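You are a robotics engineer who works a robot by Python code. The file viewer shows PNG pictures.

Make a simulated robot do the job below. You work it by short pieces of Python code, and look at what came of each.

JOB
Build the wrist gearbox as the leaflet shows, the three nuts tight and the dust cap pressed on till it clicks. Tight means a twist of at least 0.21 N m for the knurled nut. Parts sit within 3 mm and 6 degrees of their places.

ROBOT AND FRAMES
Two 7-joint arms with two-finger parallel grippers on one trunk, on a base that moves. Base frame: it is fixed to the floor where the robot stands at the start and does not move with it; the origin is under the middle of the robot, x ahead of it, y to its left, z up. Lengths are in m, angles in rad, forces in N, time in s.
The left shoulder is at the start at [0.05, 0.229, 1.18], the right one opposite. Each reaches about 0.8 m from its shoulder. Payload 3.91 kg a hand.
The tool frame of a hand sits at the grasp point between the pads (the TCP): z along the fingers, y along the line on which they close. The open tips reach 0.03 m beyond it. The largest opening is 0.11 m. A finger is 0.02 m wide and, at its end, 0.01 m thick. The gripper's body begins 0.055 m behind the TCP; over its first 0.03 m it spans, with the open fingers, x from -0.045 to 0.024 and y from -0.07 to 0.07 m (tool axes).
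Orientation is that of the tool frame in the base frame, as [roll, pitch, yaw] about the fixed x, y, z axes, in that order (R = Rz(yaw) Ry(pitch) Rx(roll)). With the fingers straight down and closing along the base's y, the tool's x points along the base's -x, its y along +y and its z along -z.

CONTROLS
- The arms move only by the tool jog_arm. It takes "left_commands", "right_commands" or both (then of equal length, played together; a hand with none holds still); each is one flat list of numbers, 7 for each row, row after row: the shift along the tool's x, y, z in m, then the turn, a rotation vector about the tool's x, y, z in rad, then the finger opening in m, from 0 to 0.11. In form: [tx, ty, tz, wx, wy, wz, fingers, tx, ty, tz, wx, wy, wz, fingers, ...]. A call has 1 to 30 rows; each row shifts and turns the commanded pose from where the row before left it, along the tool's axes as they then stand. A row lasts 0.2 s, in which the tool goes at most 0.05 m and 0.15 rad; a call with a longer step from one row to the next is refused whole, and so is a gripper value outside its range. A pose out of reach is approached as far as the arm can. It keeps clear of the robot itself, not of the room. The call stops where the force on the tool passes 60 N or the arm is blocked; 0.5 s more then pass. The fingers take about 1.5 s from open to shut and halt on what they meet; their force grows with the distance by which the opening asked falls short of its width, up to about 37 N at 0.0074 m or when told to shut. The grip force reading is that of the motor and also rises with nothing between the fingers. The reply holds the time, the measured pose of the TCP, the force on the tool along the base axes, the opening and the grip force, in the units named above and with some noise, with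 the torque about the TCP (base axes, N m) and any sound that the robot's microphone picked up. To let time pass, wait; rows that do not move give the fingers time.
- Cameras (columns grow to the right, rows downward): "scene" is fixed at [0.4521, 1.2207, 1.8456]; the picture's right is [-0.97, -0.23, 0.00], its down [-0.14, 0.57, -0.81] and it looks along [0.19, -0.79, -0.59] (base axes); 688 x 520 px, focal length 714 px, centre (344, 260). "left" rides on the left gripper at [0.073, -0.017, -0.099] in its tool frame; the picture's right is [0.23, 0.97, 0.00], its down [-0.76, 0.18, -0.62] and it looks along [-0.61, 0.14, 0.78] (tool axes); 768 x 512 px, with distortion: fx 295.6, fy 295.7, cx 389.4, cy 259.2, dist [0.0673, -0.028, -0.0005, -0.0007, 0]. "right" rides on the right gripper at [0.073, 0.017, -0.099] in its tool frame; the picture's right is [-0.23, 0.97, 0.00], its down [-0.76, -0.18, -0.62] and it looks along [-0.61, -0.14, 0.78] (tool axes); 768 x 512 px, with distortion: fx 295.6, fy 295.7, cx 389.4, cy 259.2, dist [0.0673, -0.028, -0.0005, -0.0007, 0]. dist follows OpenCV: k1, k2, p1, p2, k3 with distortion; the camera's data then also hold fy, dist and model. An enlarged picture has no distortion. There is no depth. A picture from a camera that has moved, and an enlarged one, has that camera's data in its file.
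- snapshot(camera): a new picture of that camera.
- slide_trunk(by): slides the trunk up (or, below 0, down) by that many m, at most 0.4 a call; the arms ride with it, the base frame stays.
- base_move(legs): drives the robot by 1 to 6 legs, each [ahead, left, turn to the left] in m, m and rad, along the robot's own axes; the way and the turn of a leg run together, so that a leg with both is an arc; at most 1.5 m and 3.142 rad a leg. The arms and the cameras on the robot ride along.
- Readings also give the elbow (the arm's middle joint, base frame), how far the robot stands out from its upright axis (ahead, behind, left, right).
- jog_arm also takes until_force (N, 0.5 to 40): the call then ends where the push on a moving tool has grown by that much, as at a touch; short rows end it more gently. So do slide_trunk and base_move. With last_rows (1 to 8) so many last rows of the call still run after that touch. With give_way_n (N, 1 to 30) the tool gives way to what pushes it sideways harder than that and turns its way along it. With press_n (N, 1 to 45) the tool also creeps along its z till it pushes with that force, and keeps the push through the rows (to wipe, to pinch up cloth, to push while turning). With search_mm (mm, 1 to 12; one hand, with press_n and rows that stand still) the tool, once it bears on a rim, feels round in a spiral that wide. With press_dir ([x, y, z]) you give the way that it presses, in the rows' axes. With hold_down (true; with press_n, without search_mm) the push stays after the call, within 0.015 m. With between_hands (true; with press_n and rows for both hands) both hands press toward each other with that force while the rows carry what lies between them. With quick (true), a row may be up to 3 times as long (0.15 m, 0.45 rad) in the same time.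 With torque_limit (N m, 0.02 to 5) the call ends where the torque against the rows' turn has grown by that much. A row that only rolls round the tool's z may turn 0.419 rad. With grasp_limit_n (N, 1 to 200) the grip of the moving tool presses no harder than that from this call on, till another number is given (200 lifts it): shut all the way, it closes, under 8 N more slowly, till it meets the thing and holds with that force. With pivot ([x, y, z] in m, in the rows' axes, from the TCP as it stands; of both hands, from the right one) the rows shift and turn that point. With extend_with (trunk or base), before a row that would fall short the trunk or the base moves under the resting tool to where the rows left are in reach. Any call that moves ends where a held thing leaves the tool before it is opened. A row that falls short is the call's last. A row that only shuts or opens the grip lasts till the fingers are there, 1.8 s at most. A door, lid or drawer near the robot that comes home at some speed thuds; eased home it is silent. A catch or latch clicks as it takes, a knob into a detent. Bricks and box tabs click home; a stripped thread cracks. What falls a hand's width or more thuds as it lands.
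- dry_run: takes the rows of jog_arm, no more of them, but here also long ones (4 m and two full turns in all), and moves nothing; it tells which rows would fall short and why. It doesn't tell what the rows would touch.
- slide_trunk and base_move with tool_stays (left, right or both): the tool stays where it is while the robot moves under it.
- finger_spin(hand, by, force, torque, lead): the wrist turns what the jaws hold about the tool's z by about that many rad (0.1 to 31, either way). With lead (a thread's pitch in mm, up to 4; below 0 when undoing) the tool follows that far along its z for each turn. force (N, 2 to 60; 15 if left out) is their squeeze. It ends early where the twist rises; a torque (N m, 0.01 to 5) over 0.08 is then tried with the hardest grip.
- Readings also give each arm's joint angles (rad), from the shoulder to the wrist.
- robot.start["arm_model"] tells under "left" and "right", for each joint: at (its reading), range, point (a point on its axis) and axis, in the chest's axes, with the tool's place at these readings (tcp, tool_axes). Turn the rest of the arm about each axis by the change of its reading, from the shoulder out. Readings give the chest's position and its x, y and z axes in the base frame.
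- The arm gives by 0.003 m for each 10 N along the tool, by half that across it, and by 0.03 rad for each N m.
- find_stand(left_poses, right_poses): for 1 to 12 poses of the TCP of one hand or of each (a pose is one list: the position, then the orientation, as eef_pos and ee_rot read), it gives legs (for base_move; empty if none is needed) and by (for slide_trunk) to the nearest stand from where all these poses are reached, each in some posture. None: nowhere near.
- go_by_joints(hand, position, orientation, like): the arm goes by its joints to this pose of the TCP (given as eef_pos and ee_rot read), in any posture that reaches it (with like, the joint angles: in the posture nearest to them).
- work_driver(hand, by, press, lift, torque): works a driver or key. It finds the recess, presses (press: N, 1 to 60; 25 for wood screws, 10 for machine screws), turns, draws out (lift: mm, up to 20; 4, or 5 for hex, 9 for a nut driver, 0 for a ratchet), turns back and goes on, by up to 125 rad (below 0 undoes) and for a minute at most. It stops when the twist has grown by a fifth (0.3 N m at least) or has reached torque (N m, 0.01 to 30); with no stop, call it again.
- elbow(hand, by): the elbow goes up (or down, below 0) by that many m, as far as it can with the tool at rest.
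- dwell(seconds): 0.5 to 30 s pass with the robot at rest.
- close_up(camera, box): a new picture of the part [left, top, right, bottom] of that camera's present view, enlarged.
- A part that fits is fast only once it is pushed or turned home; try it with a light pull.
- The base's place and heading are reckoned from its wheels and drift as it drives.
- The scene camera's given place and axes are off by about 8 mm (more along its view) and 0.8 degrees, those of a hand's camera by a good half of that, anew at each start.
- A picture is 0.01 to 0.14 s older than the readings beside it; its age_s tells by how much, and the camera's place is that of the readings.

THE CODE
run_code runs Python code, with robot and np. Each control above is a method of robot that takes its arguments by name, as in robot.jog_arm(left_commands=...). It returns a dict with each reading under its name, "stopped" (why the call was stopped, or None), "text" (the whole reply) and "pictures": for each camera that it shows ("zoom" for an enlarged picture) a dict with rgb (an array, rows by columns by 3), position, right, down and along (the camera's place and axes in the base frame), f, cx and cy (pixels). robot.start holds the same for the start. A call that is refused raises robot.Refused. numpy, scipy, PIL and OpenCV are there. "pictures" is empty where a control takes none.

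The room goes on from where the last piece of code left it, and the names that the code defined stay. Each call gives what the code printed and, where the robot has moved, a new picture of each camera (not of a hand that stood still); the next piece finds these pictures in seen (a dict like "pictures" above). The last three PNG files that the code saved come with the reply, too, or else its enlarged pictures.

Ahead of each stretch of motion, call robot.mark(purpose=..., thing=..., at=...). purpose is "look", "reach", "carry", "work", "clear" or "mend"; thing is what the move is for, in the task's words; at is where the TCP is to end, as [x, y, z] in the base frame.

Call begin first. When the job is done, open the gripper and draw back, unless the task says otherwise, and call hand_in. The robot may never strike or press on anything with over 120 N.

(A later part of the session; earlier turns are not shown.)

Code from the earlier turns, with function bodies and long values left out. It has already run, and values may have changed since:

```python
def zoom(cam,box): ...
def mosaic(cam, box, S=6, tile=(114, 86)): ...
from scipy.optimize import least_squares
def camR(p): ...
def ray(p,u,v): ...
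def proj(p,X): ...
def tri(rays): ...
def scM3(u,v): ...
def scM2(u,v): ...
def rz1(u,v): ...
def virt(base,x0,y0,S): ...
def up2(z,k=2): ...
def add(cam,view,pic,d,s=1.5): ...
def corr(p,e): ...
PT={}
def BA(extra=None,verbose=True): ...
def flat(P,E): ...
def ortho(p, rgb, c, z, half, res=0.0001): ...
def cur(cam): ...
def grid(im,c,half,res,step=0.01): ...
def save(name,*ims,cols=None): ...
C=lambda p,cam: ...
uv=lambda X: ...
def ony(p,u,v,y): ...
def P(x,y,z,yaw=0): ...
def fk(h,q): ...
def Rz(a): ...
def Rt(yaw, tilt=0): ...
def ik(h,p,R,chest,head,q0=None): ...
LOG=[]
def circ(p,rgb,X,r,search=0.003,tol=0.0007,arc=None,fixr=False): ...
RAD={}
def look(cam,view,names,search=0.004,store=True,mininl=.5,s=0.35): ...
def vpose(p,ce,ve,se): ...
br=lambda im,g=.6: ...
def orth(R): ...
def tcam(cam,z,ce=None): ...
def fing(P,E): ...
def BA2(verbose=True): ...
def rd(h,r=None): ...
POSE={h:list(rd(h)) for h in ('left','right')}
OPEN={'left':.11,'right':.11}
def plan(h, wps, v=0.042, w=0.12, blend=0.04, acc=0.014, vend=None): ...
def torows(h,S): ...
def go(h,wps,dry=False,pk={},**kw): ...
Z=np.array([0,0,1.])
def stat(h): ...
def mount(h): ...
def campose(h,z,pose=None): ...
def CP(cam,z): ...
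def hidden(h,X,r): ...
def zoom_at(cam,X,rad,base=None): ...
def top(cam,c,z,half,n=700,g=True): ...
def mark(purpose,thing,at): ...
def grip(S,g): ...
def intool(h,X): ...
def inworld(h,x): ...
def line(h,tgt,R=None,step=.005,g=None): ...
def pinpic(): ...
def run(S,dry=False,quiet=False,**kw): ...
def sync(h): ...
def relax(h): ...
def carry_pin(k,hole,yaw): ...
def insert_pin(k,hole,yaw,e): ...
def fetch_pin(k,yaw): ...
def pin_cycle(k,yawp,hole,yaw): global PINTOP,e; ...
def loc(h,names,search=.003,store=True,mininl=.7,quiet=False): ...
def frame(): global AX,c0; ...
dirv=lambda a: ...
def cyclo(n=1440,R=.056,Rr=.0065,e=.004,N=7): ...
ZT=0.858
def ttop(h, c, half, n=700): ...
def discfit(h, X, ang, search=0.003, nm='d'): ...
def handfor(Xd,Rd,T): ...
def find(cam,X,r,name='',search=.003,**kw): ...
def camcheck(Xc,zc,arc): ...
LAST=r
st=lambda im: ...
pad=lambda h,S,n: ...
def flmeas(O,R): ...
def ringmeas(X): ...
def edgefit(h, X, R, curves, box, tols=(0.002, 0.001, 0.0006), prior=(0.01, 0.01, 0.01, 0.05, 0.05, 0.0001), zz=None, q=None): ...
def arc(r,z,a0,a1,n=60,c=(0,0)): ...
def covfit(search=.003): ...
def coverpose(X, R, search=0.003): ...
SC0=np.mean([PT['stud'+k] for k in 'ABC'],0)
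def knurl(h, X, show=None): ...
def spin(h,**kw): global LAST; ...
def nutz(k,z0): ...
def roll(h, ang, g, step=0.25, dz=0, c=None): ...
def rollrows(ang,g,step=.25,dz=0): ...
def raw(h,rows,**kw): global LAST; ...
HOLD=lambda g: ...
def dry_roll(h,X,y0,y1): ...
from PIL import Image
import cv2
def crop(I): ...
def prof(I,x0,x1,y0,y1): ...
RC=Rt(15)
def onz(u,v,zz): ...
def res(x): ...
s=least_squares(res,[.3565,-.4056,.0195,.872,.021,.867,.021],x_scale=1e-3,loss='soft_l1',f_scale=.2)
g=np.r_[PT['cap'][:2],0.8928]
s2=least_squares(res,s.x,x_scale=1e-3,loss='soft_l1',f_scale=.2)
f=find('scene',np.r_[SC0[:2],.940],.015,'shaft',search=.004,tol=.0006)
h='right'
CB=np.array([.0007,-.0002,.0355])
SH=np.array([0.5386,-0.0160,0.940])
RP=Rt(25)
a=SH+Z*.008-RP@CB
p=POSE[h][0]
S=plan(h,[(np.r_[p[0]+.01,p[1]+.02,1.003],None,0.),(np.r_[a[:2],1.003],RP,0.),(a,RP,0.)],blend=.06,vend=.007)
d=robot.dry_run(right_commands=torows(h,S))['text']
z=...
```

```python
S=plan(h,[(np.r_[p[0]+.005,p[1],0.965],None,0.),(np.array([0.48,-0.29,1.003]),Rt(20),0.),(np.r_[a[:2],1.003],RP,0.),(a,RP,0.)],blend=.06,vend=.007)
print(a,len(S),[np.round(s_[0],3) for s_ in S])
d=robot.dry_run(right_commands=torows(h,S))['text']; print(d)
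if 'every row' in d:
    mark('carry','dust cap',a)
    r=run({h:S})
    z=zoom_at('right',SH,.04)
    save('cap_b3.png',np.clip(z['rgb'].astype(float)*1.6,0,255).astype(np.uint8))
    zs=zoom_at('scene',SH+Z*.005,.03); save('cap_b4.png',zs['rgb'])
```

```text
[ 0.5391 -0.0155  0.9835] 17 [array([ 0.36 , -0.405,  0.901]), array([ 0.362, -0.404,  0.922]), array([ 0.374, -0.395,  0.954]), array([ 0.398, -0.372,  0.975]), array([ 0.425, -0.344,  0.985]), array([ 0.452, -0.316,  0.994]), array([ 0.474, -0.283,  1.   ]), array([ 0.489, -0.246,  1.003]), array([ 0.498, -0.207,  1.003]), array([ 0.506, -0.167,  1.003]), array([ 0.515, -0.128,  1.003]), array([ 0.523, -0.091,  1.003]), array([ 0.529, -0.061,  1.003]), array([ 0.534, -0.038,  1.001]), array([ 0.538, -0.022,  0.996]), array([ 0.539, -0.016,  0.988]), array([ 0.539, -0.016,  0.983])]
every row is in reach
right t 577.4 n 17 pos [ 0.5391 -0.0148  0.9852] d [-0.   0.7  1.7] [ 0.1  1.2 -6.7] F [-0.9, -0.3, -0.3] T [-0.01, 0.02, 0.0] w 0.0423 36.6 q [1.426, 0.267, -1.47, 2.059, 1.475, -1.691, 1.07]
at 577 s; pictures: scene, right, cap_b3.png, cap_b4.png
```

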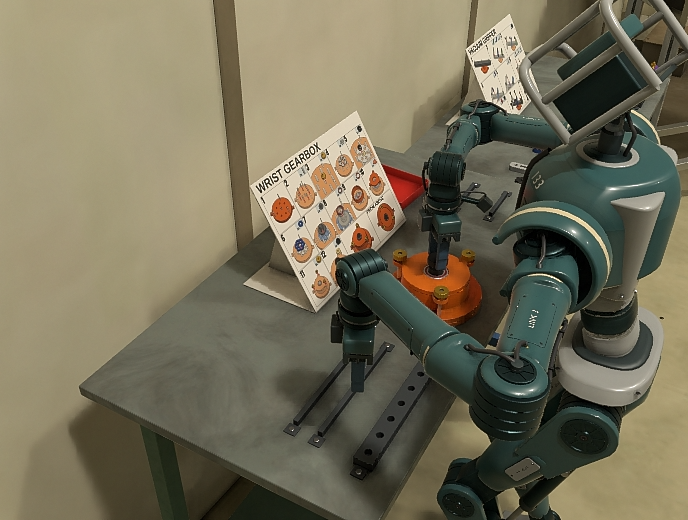

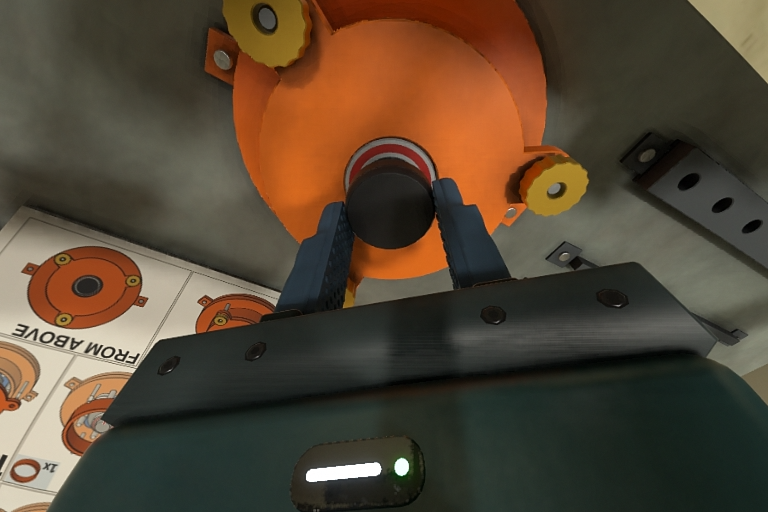

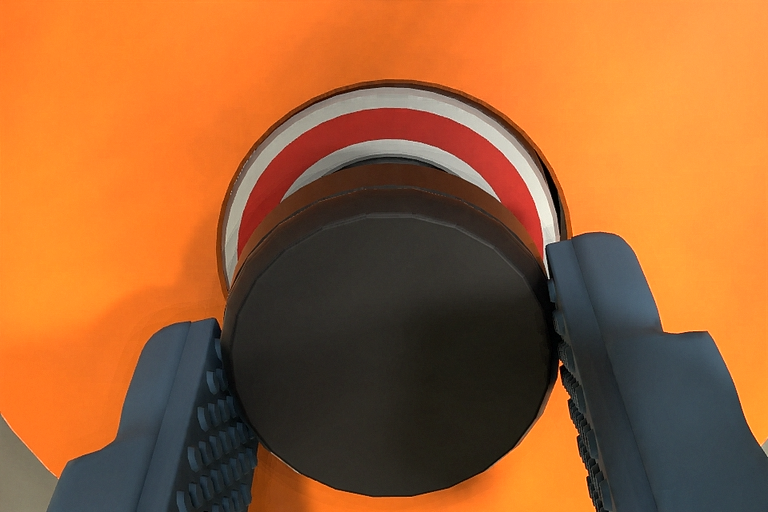

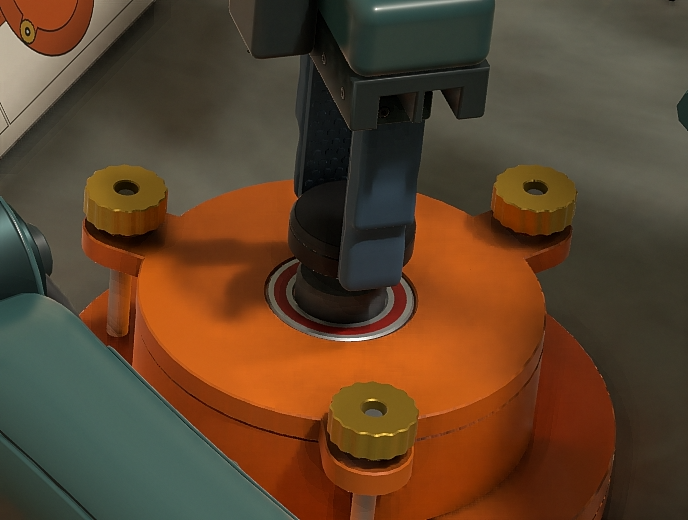

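```python
h='right'
for k in 'BC': PT['bore'+k]=np.r_[PT['stud'+k][:2],.9453]; RAD['bore'+k]=.00435
F=loc(h,['boreB','boreC','rivL','rivR','r1','r5','r6'],store=False,mininl=.6)
zz=zoom_at('right',SH,.036); q=CP(h,zz)
Xb,Rb,v1=edgefit(h,PT['brg'],np.eye(3),[arc(.0233,0,205-70,205+70)],None,tols=(.0015,.001,.0006),prior=(.01,.01,.0003,1e-4,1e-4,1e-4),zz=zz,q=q)
Xc0=inworld(h,CB); 
Xc,Rc,v2=edgefit(h,Xc0,np.eye(3),[arc(.0223,0,205-55,205+55),arc(.0206,.0122,205-60,205+60),arc(.0206,.0122,25-60,25+60)],None,tols=(.001,.0006),prior=(.003,.003,.001,.02,.02,1e-4),zz=zz,q=q)
print('brg',(Xb-PT['brg'])*1e3,'cap in tool',intool(h,Xc),'cap-brg',(Xc-Xb)*1e3,'cap-SH',(Xc-SH)*1e3)
save('cap_b5.png',v1,v2,cols=2)
```

```text
rv78 ['boreB', 'boreC', 'rivL', 'rivR', 'r1'] rms 0.21 pose [ 0.5385 -0.0157  0.9858] vs read [-0.4 -0.2  0.1 -3.5 -1.  -0.5]
fit [ 0.5386 -0.0162  0.9301] tilt [0. 0.] ang 0.00 inl 60/60 sd [0.08 0.03 0.26 0.1  0.1  0.1 ]
fit [ 0.5377 -0.0164  0.9511] tilt [0.9  0.56] ang -0.01 inl 121/180 sd [0.09 0.04 0.14 4.   3.66 0.1 ]
brg [0.02   0.0615 0.0942] cap in tool [ 0.001  -0.0002  0.0347] cap-brg [-0.8718 -0.1764 20.985 ] cap-SH [-0.9175 -0.3539 11.0557]
at 577 s; pictures: cap_b5.png
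```

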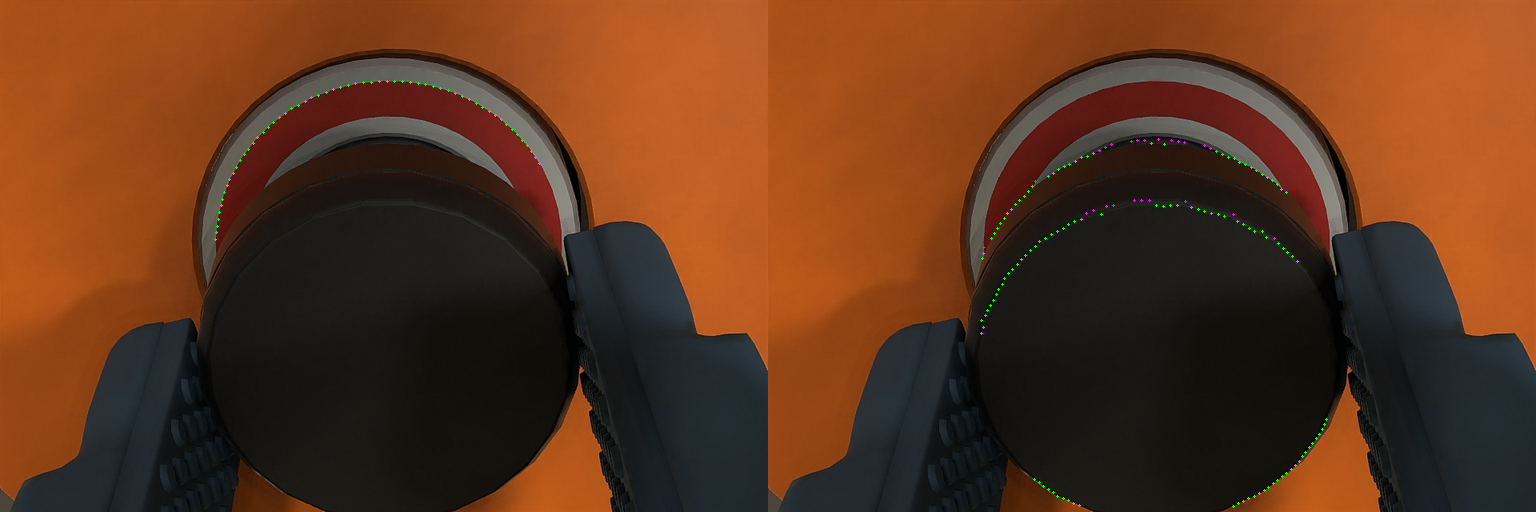

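```python
h='right'
CB=np.array([.0009,-.0002,.035])
a=SH+Z*.002-RP@CB; tgt=a-Z*.012
mark('carry','dust cap',tgt)
S=[(a+Z*.004,RP,0.),(a,RP,0.)]+[(a+(tgt-a)*k/6,RP,0.) for k in range(1,7)]
r=run({h:S},until_force=6)
print('cap bottom vs shaft top',(inworld(h,CB)-SH)*1e3)
z=zoom_at('right',SH,.04)
zs=zoom_at('scene',SH+Z*.005,.03)
```

```text
right t 579.3 n 8 pos [ 0.5407 -0.0154  0.9657] d [1.4 0.  0.7] [ 0.3 -2.1  1.3] F [2.0, -0.4, 5.2] T [-0.04, 0.0, -0.01] w 0.0423 36.6 q [1.393, 0.271, -1.506, 2.051, 1.424, -1.663, 1.049]
cap bottom vs shaft top [ 0.4151  0.0195 -9.8266]
at 579 s; pictures: scene, right, 1276_zoom.png, 1278_zoom.png
```

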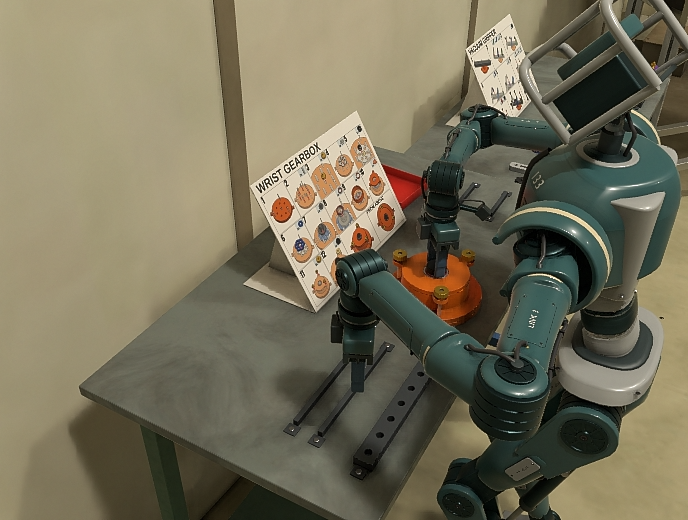

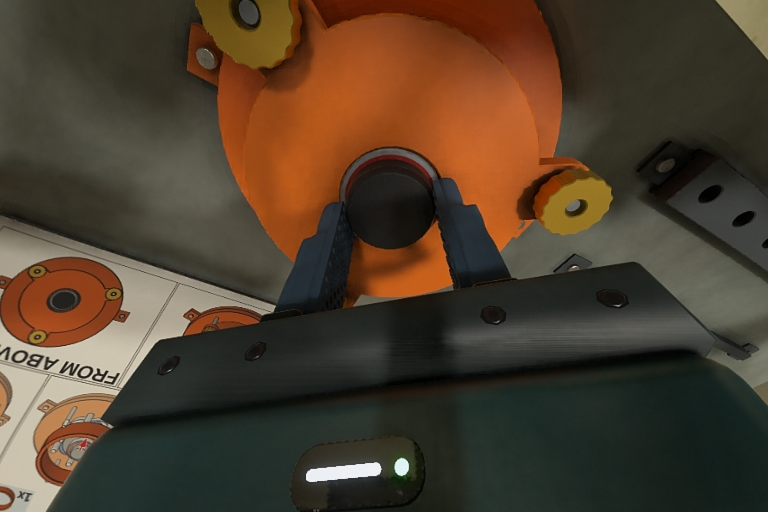

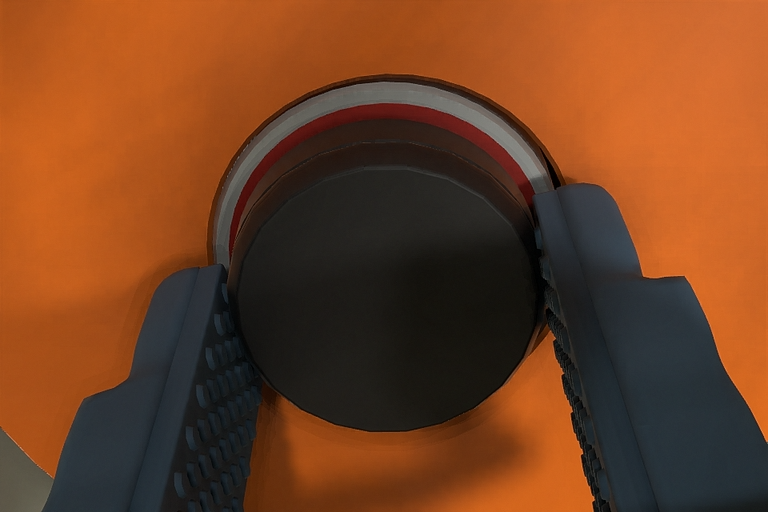

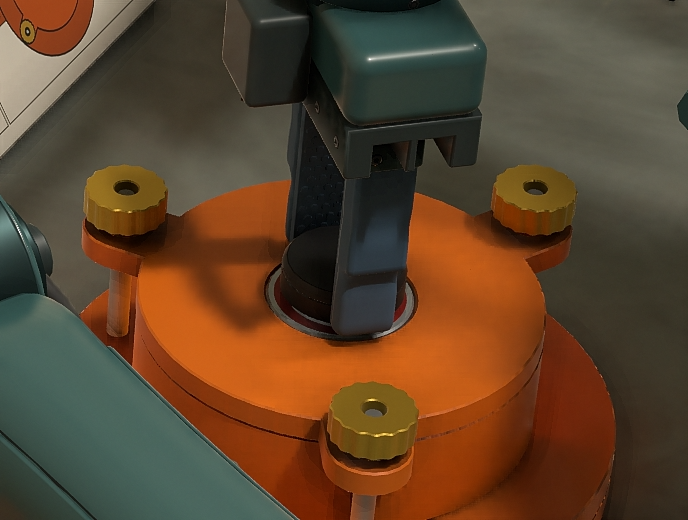

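```python
h='right'
mark('work','dust cap',POSE[h][0]-Z*.002)
Z0CAP=np.array(LAST['right_eef_pos'])
r=raw(h,HOLD(0.)*10,press_n=22)
print(r['text'])
z=zoom_at('right',SH,.04)
zs=zoom_at('scene',SH+Z*.005,.03)
```

```text
right t 581.5 pos [ 0.5408 -0.0148  0.9654] yaw 25.0 F [0.3, -1.5, 21.0] T [-0.07, 0.06, -0.03] w 0.0423 36.7 q [1.389, 0.272, -1.508, 2.051, 1.415, -1.662, 1.049] None ['heard: snap']
clock: 581.5
left_eef_pos: [0.62, 0.3796, 1.0095]
left_ee_rot: [-3.139, 0.001, -2.974]
left_contact_force: [-0.4, -1.0, -0.2]
left_mean force: [0.06, 0.15, 0.23]
left_wrist_torque: [0.02, -0.01, -0.02]
left_gripper_width: 0.0447
left_finger_force: 0.2
left_joint angles: [1.309, 1.782, -1.278, 2.285, -1.503, 1.56, -2.182]
left_elbow: [0.3954, 0.5805, 1.2023]
right_eef_pos: [0.5408, -0.0148, 0.9654]
right_ee_rot: [-3.14, 0.007, -2.705]
right_contact_force: [0.3, -1.5, 21.0]
right_mean force: [0.01, -1.86, 19.49]
right_wrist_torque: [-0.07, 0.06, -0.03]
right_gripper_width: 0.0423
right_finger_force: 36.7
right_joint angles: [1.389, 0.272, -1.508, 2.051, 1.415, -1.662, 1.049]
right_elbow: [0.4982, -0.3144, 1.1286]
right joints allow a turn about the tool's z of: [1.92, -4.014]
trunk travel left (down, up): [-0.402, 0.101]
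robot x, y, heading: [0.2375, 0.0702, -0.281]
stands out: [0.406, 0.295, 0.598, 0.348]
chest position: [0.2407, 0.0654, 1.1834]
chest axes: [[0.961, -0.2766, 0.001], [0.2766, 0.961, 0.0002], [-0.001, 0.0001, 1.0]]
heard: snap
at 582 s; pictures: scene, 1282_zoom.png, 1284_zoom.png
```

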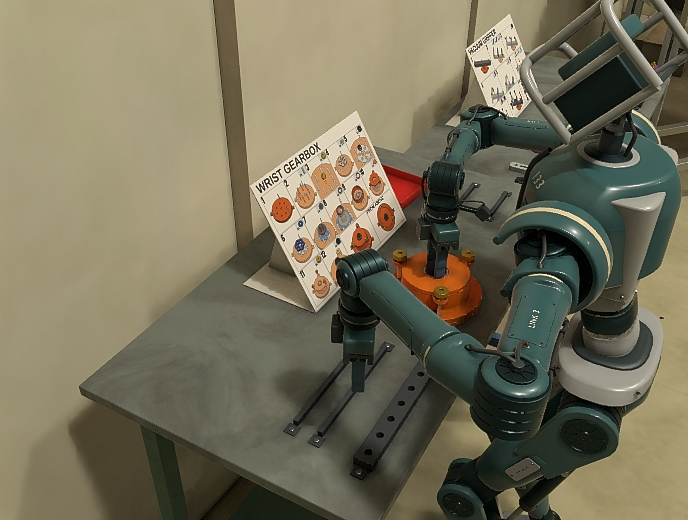

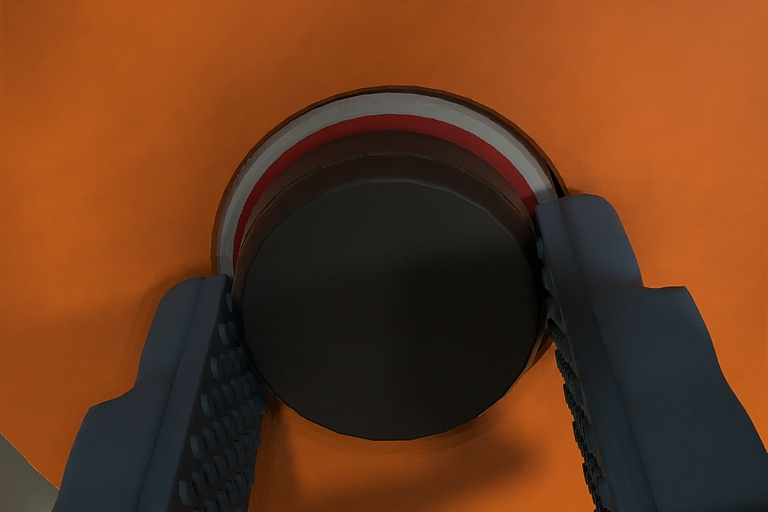

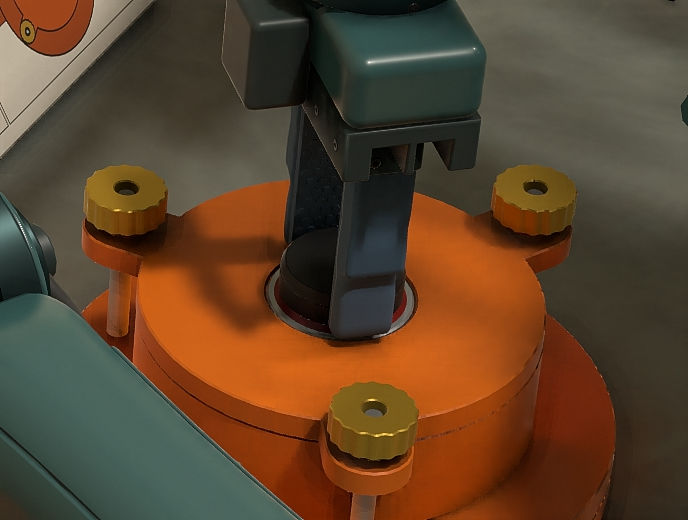

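```python
r=robot.snapshot(camera='scene')
print({k:r[k] for k in r if k.startswith('right')} , r['text'][:600])
for r_ in LOG:
    if 'heard' in r_['text']: print(r_['clock'],[l for l in r_['text'].split('\n') if 'heard' in l])
```

```text
{} taken
581.5 ['heard: snap']
at 582 s; pictures: none, as the robot has not moved
```

```python
h='right'
mark('work','dust cap',POSE[h][0]+Z*.001)
z0=LAST['right_eef_pos'][2]; dz=.0012
for i in range(4):
    r=raw(h,[0,0,-dz,0,0,0,0.])
    F=r['right_contact_force'][2]
    if F<-3 or r['right_eef_pos'][2]-z0>.003: break
    dz=float(np.clip((F+4)*.0003,.0006,.007))
print('rise',(r['right_eef_pos'][2]-z0)*1e3)
z=zoom_at('right',SH,.04)
zs=zoom_at('scene',SH+Z*.005,.03)
```

```text
right t 582.0 pos [ 0.5408 -0.0148  0.9654] yaw 25.1 F [-0.5, -1.3, 19.6] T [-0.08, 0.05, -0.02] w 0.0423 36.6 q [1.389, 0.271, -1.508, 2.051, 1.415, -1.662, 1.049] None []
right t 582.5 pos [ 0.541  -0.0148  0.9654] yaw 25.0 F [-1.0, -0.6, 1.6] T [0.04, -0.07, -0.03] w 0.0423 36.5 q [1.389, 0.271, -1.506, 2.051, 1.421, -1.663, 1.051] None []
right t 582.8 pos [ 0.5407 -0.0149  0.9654] yaw 25.1 F [1.3, 0.2, -2.0] T [-0.02, -0.15, 0.03] w 0.0423 36.9 q [1.389, 0.271, -1.506, 2.053, 1.419, -1.665, 1.051] None []
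right t 583.1 pos [ 0.5403 -0.015   0.9654] yaw 25.2 F [-0.4, 0.4, -2.8] T [-0.01, -0.08, 0.02] w 0.0423 36.6 q [1.389, 0.271, -1.508, 2.054, 1.419, -1.665, 1.051] None []
rise 0.0
at 583 s; pictures: scene, 1292_zoom.png, 1294_zoom.png
```

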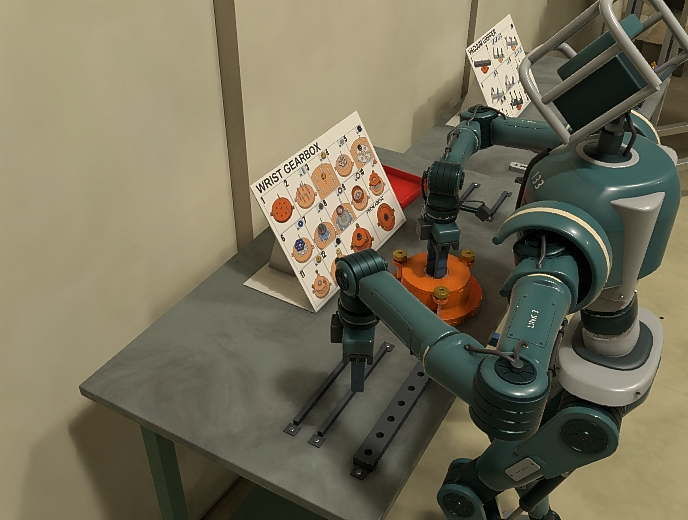

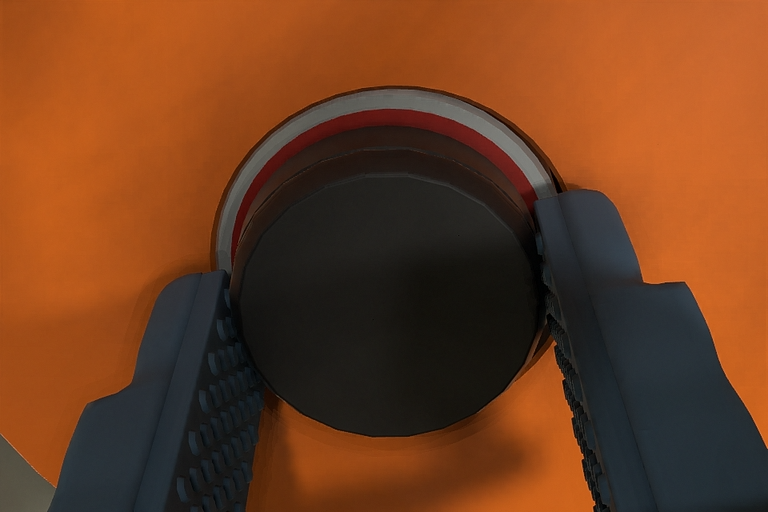

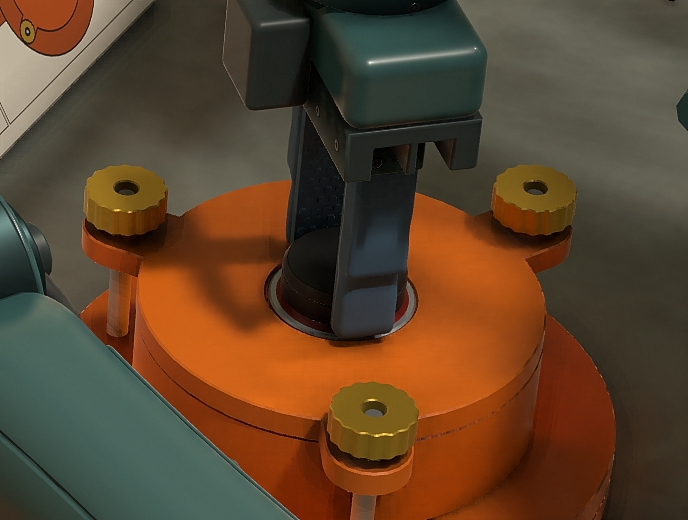

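```python
from scipy.ndimage import shift as ndshift, gaussian_filter
ims={k:np.array(Image.open('pics/%d_zoom.png'%k).convert('RGB')).astype(float) for k in (1188,1218,1250)}
def feat(I):
    J=(I[...,0]-I[...,2])/(I.sum(2)+30); return gaussian_filter(J,.8)
def lum(I): return gaussian_filter(np.log(I.sum(2)+30),.8)
def dy(I,J,box,f):
    x0,y0,x1,y1=box; a=f(I); b=f(J); best=[]
    ss=np.linspace(-2,2,81)
    for s_ in ss:
        bb=ndshift(b[y0-5:y1+5,x0:x1],(-s_,0),order=3,mode='nearest')[5:-5]; aa=a[y0:y1,x0:x1]
        ga=np.diff(aa,axis=0).ravel(); gb=np.diff(bb,axis=0).ravel(); best.append(ga@gb/np.linalg.norm(ga)/np.linalg.norm(gb))
    k=np.argmax(best); return round(ss[k],2),round(best[k],2)
boxes={'base edge (ref)':(480,430,550,490),'cover far edge':(240,62,330,84),'earB low':(305,376,360,394),'nutB top':(310,268,365,290),'earC low':(500,148,534,170),'earA low':(52,146,76,168),'nutA top':(65,52,115,72),'cover near edge':(170,275,250,318)}
for n_,b in boxes.items():
    print(n_,[(dy(ims[1188],ims[k],b,feat),dy(ims[1188],ims[k],b,lum)) for k in (1218,1250)])
```

```text
base edge (ref) [((np.float64(0.05), np.float64(0.87)), (np.float64(0.0), np.float64(0.9))), ((np.float64(0.05), np.float64(0.9)), (np.float64(0.0), np.float64(0.92)))]
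cover far edge [((np.float64(0.1), np.float64(0.99)), (np.float64(-0.05), np.float64(0.38))), ((np.float64(0.05), np.float64(1.0)), (np.float64(0.0), np.float64(0.99)))]
earB low [((np.float64(0.05), np.float64(0.98)), (np.float64(0.0), np.float64(0.99))), ((np.float64(0.0), np.float64(0.98)), (np.float64(-0.05), np.float64(0.99)))]
nutB top [((np.float64(-0.05), np.float64(0.99)), (np.float64(0.0), np.float64(0.99))), ((np.float64(-0.05), np.float64(0.99)), (np.float64(0.0), np.float64(0.99)))]
earC low [((np.float64(0.15), np.float64(0.77)), (np.float64(0.05), np.float64(0.64))), ((np.float64(0.05), np.float64(1.0)), (np.float64(0.05), np.float64(0.97)))]
earA low [((np.float64(0.05), np.float64(1.0)), (np.float64(-0.2), np.float64(0.93))), ((np.float64(0.0), np.float64(1.0)), (np.float64(0.0), np.float64(0.99)))]
nutA top [((np.float64(-0.05), np.float64(1.0)), (np.float64(0.05), np.float64(0.96))), ((np.float64(0.0), np.float64(1.0)), (np.float64(0.0), np.float64(0.98)))]
cover near edge [((np.float64(-0.05), np.float64(0.97)), (np.float64(0.0), np.float64(0.99))), ((np.float64(-0.05), np.float64(0.97)), (np.float64(-0.05), np.float64(0.99)))]
at 583 s; pictures: none, as the robot has not moved
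```

```python
h='right'
sync(h)
F=loc(h,['boreB','boreC','rivL','rivR','r1'],store=False,mininl=.6)
p,R=POSE[h]
RB=Rt(35)
c=np.r_[PT['studB'][:2],0.966]
S=[(p,R,.052),(p,R,.056)]
o=OPEN[h]; OPEN[h]=.056
S+=plan(h,[(np.r_[p[:2],1.0],None,.056),(np.r_[c[:2],1.0],RB,.046),(c,RB,.044)],blend=.015,acc=.01,vend=.006)
OPEN[h]=o
print(len(S),[np.round(s_[0],3) for s_ in S])
d=robot.dry_run(right_commands=torows(h,S+[(c,Rt(35-8*k),.04) for k in range(1,8)]))['text']; print(d)
if 'every row' in d:
    mark('reach','knurled nut',c)
    r=run({h:S})
    f=find('right',PT['boreB'],.00435,'bore',tol=.0003)
    print(f['X'],intool(h,f['X']),f['r'],f['inl'])
```

```text
rv79 ['boreB', 'rivL', 'rivR', 'r1'] rms 0.09 pose [ 0.5396 -0.0159  0.9649] vs read [-1.2 -0.3  0.5 -1.9 -0.4 -0.9]
11 [array([ 0.54 , -0.016,  0.965]), array([ 0.54 , -0.016,  0.965]), array([ 0.54 , -0.016,  0.97 ]), array([ 0.54 , -0.016,  0.985]), array([ 0.536, -0.003,  1.   ]), array([0.528, 0.026, 1.   ]), array([0.522, 0.05 , 1.   ]), array([0.518, 0.065, 0.992]), array([0.518, 0.066, 0.978]), array([0.518, 0.066, 0.969]), array([0.518, 0.066, 0.966])]
every row is in reach
right t 585.9 n 11 pos [0.5179 0.0666 0.9671] d [-0.   0.4  1.1] [ 2.5 -0.7  0.7] F [0.1, 1.1, 0.4] T [0.01, 0.01, 0.01] w 0.0449 0.0 q [1.398, -0.002, -1.532, 1.951, 1.424, -1.667, 1.047]
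[0.5178 0.0654 0.9453] [ 0.0007 -0.0008  0.021 ] 0.004316578152767524 0.9888888888888889
at 586 s; pictures: scene, right, 1298_zoom.png, 1299_zoom.png, 1303_zoom.png
```

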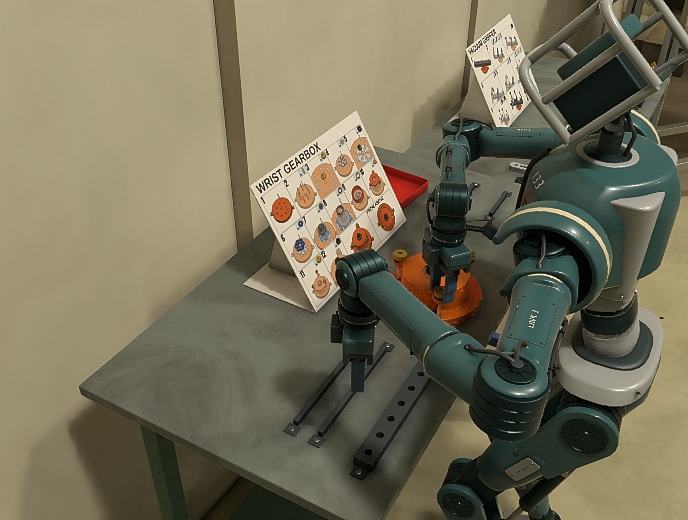

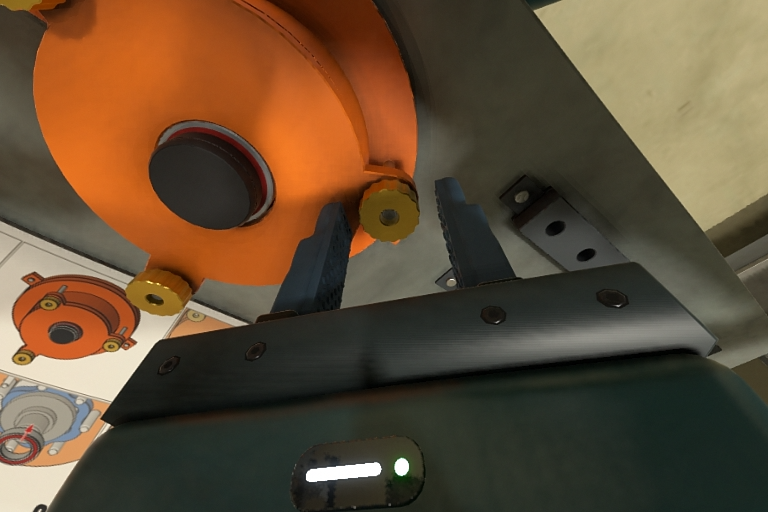

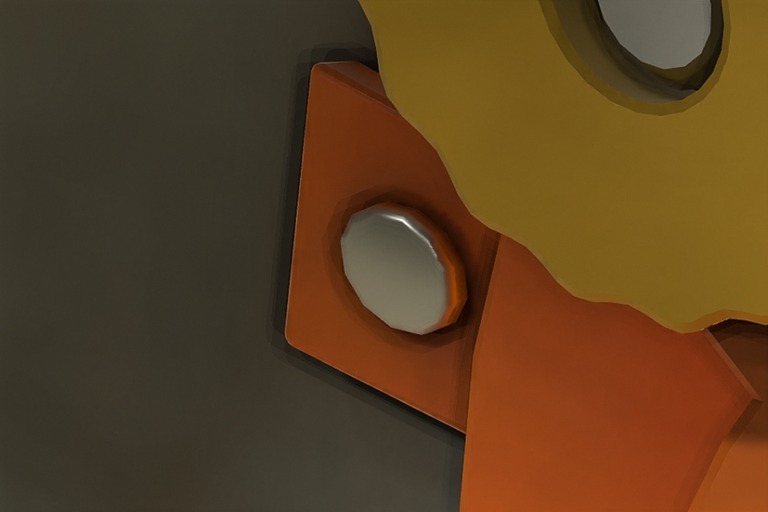

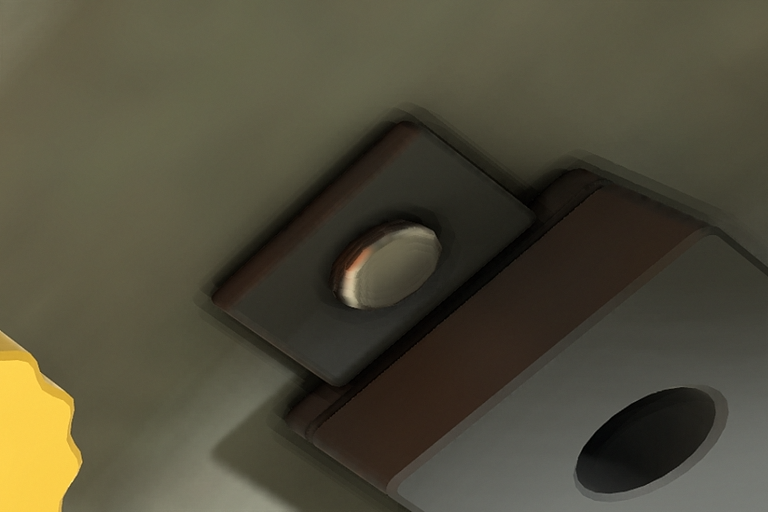

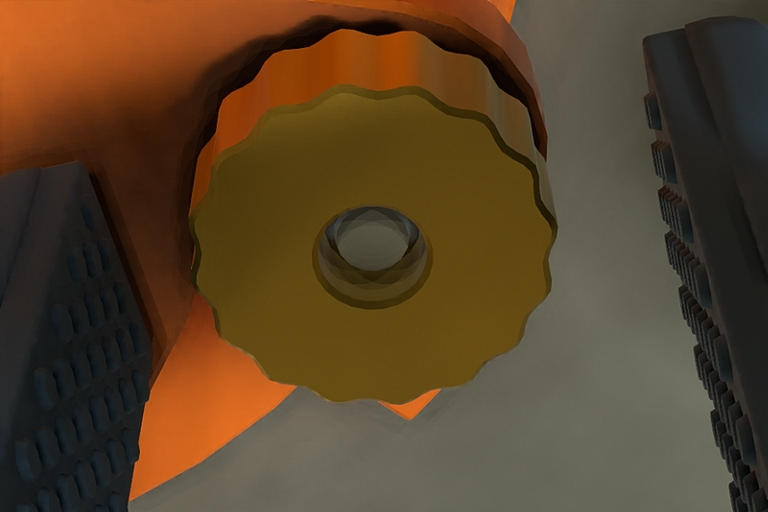

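```python
h='right'
mark('work','knurled nut',POSE[h][0])
r=raw(h,[.0005,-.0008,.0005,0,0,0,.034]+HOLD(0.)+[0,0,0,0,0,.006,0.])
for i in range(4):
    if r['right_wrist_torque'][2]>=.30: break
    r=raw(h,[0,0,0,0,0,.012,0.])
```

```text
right t 586.9 pos [0.5186 0.0669 0.9681] yaw 35.0 F [0.1, 1.1, 3.0] T [-0.01, 0.0, 0.04] w 0.028 36.7 q [1.398, 0.003, -1.532, 1.953, 1.424, -1.667, 1.045] None []
right t 587.4 pos [0.5186 0.0669 0.9681] yaw 34.8 F [0.1, -1.1, 3.3] T [0.01, 0.02, 0.34] w 0.0281 36.7 q [1.398, 0.002, -1.532, 1.953, 1.422, -1.667, 1.052] None []
at 587 s; pictures: scene, right
```

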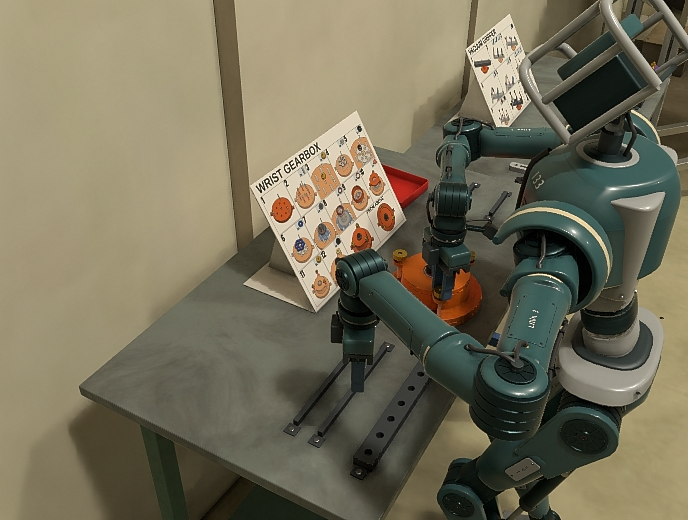

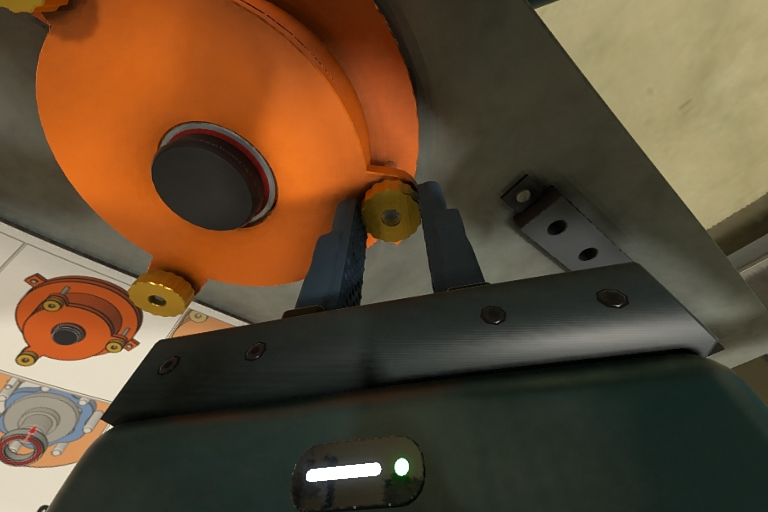

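```python
h='right'
p,R=POSE[h]
end=np.array([0.53,-0.27,1.05])
S=[(p,R,.040),(p+Z*.001,R,.046)]
P0=[p.copy(),R.copy()]; o=OPEN[h]
POSE[h]=[p+Z*.001,R]; OPEN[h]=.046
S+=plan(h,[(np.r_[p[:2],1.03],None,.052),(end,Rt(15),.07)],blend=.03)
POSE[h]=P0; OPEN[h]=o
print(len(S),[np.round(s_[0],3) for s_ in S])
d=robot.dry_run(right_commands=torows(h,S))['text']; print(d)
if 'every row' in d:
    mark('clear','knurled nut',end)
    r=run({h:S})
    for k in 'ABC': nutz(k,.945)
    a=zoom('scene',[385,240,500,326]); b=zoom('scene',[245,105,415,315])
    save('final_1.png',a['rgb']); save('final_2.png',b['rgb'])
```

```text
15 [array([0.519, 0.067, 0.968]), array([0.519, 0.067, 0.969]), array([0.519, 0.067, 0.977]), array([0.519, 0.067, 0.997]), array([0.519, 0.056, 1.027]), array([0.52 , 0.019, 1.033]), array([ 0.522, -0.019,  1.035]), array([ 0.523, -0.057,  1.037]), array([ 0.524, -0.095,  1.04 ]), array([ 0.525, -0.133,  1.042]), array([ 0.527, -0.171,  1.044]), array([ 0.528, -0.209,  1.046]), array([ 0.529, -0.242,  1.048]), array([ 0.53 , -0.262,  1.05 ]), array([ 0.53, -0.27,  1.05])]
every row is in reach
right t 591.1 n 15 pos [ 0.5265 -0.2726  1.0484] d [-3.5 -2.6 -1.6] [  2.    2.6 -12.2] F [-0.6, -0.7, -1.0] T [0.01, 0.0, 0.01] w 0.07 0.1 q [1.538, 1.094, -1.34, 2.159, 1.674, -1.747, 0.543]
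nut A bore z 0.9453 gap 1.0 side 0.19 0.9111111111111111
nut B bore z 0.9453 gap 0.9 side 0.13 0.8777777777777778
nut C bore z 0.9454 gap 1.0 side 0.19 0.9111111111111111
at 591 s; pictures: scene, right, final_1.png, final_2.png
```

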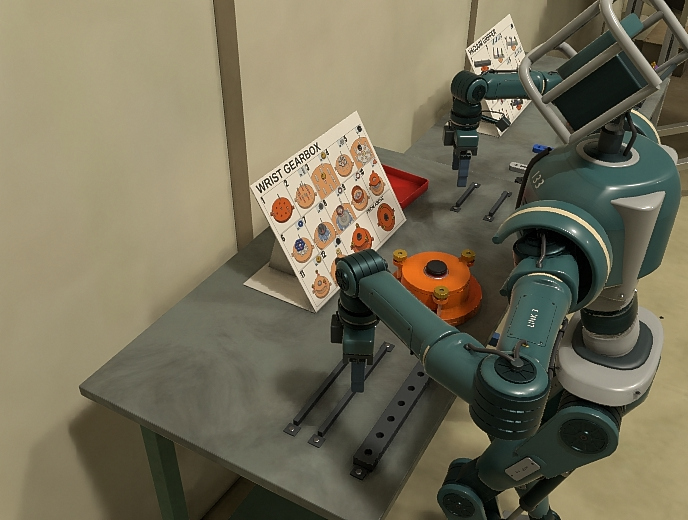

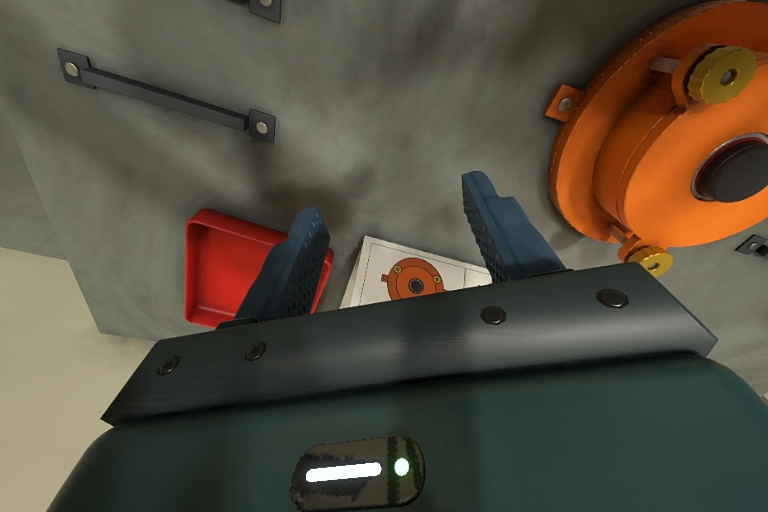

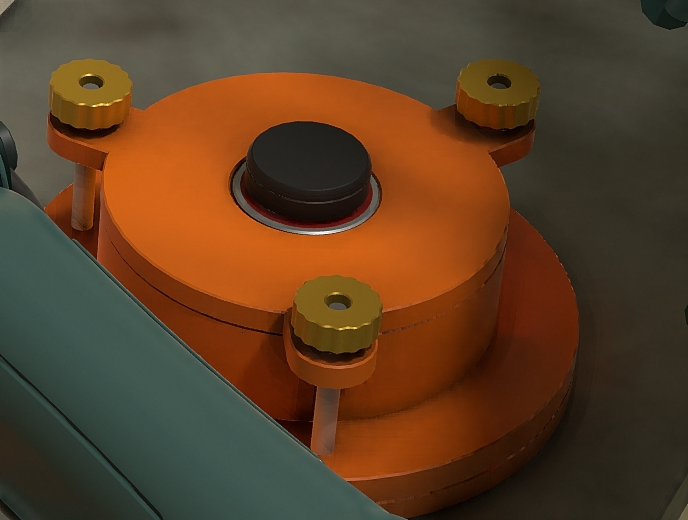

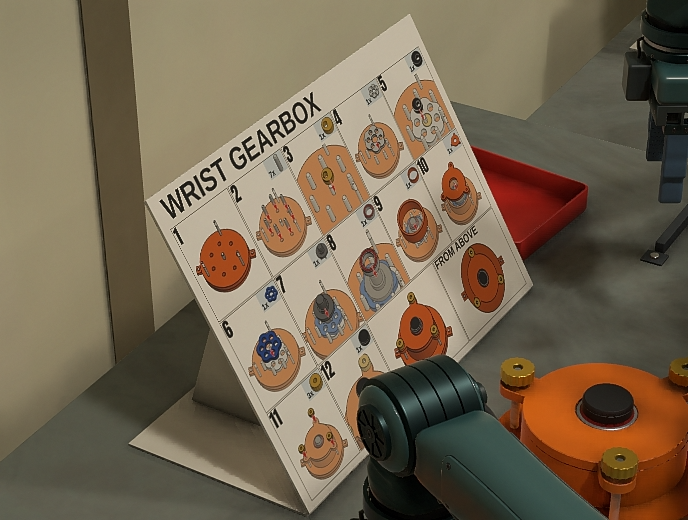

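```python
zz=zoom('scene',[415,255,460,289]); q=CP('scene',zz)
X,Rr,v=edgefit('scene',np.r_[SH[:2],.931],np.eye(3),[arc(.0223,0,30,160),arc(.0206,.0122,215,335)],None,tols=(.003,.002,.001),prior=(.003,.003,.003,.02,.02,1e-4),zz=zz,q=q)
print((X-SH)*1e3); save('final_3.png',v)
print([ (r_['clock'],l) for r_ in LOG for l in r_['text'].split('\n') if 'heard' in l])
```

```text
fit [0.534  0.041  0.9722] tilt [-0.02  1.49] ang -0.00 inl 120/120 sd [0.25 3.43 2.5  5.41 3.53 0.1 ]
[-4.6191 56.9717 32.2334]
[(581.5, 'heard: snap')]
at 591 s; pictures: final_3.png
```

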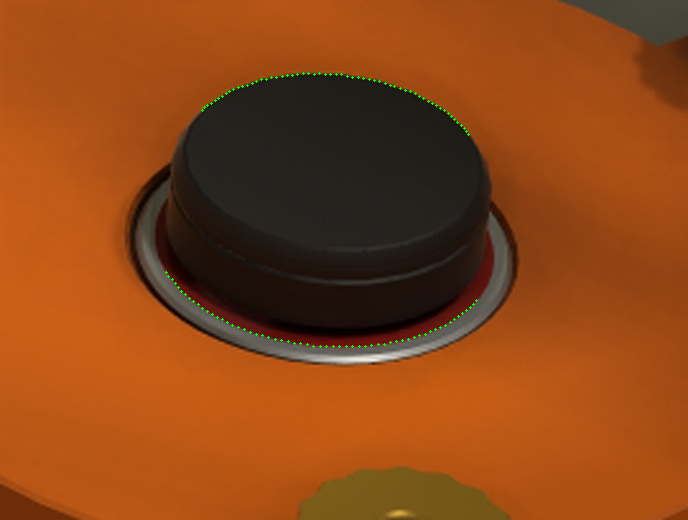

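```python
X,Rr,v=edgefit('scene',np.r_[SH[:2],.9445],np.eye(3),[arc(.0203,0,200,350),arc(.0203,0,40,150)],None,tols=(.002,.001),prior=(.003,.001,.003,.02,.02,1e-4),zz=zz,q=q)
o,d=ray(q,*proj(q,X)[0]); t=((SH-o)[:2]@d[:2])/(d[:2]@d[:2]); Y=o+t*d
print('top face vs shaft top, mm',(Y-SH)*1e3); save('final_4.png',v)
```

```text
fit [ 0.5376 -0.0152  0.9448] tilt [-0.9   0.38] ang 0.00 inl 115/120 sd [0.08 1.07 0.78 1.86 2.38 0.1 ]
top face vs shaft top, mm [-0.9924 -0.0683  4.188 ]
at 591 s; pictures: final_4.png
```

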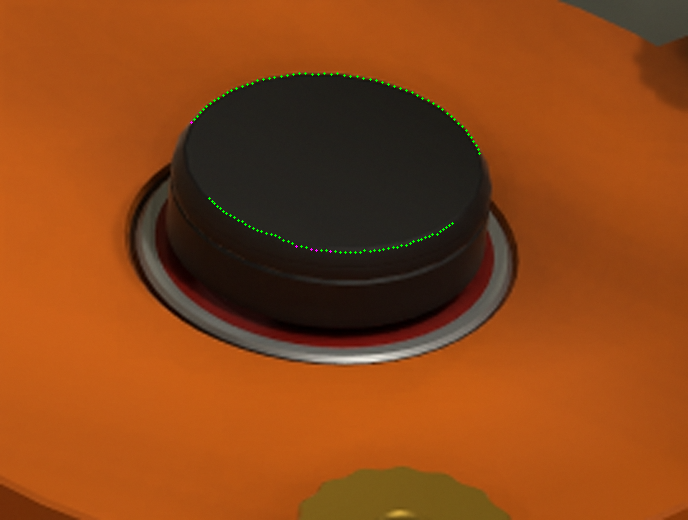

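Request:
hand_in()

```text
Handed in.
```

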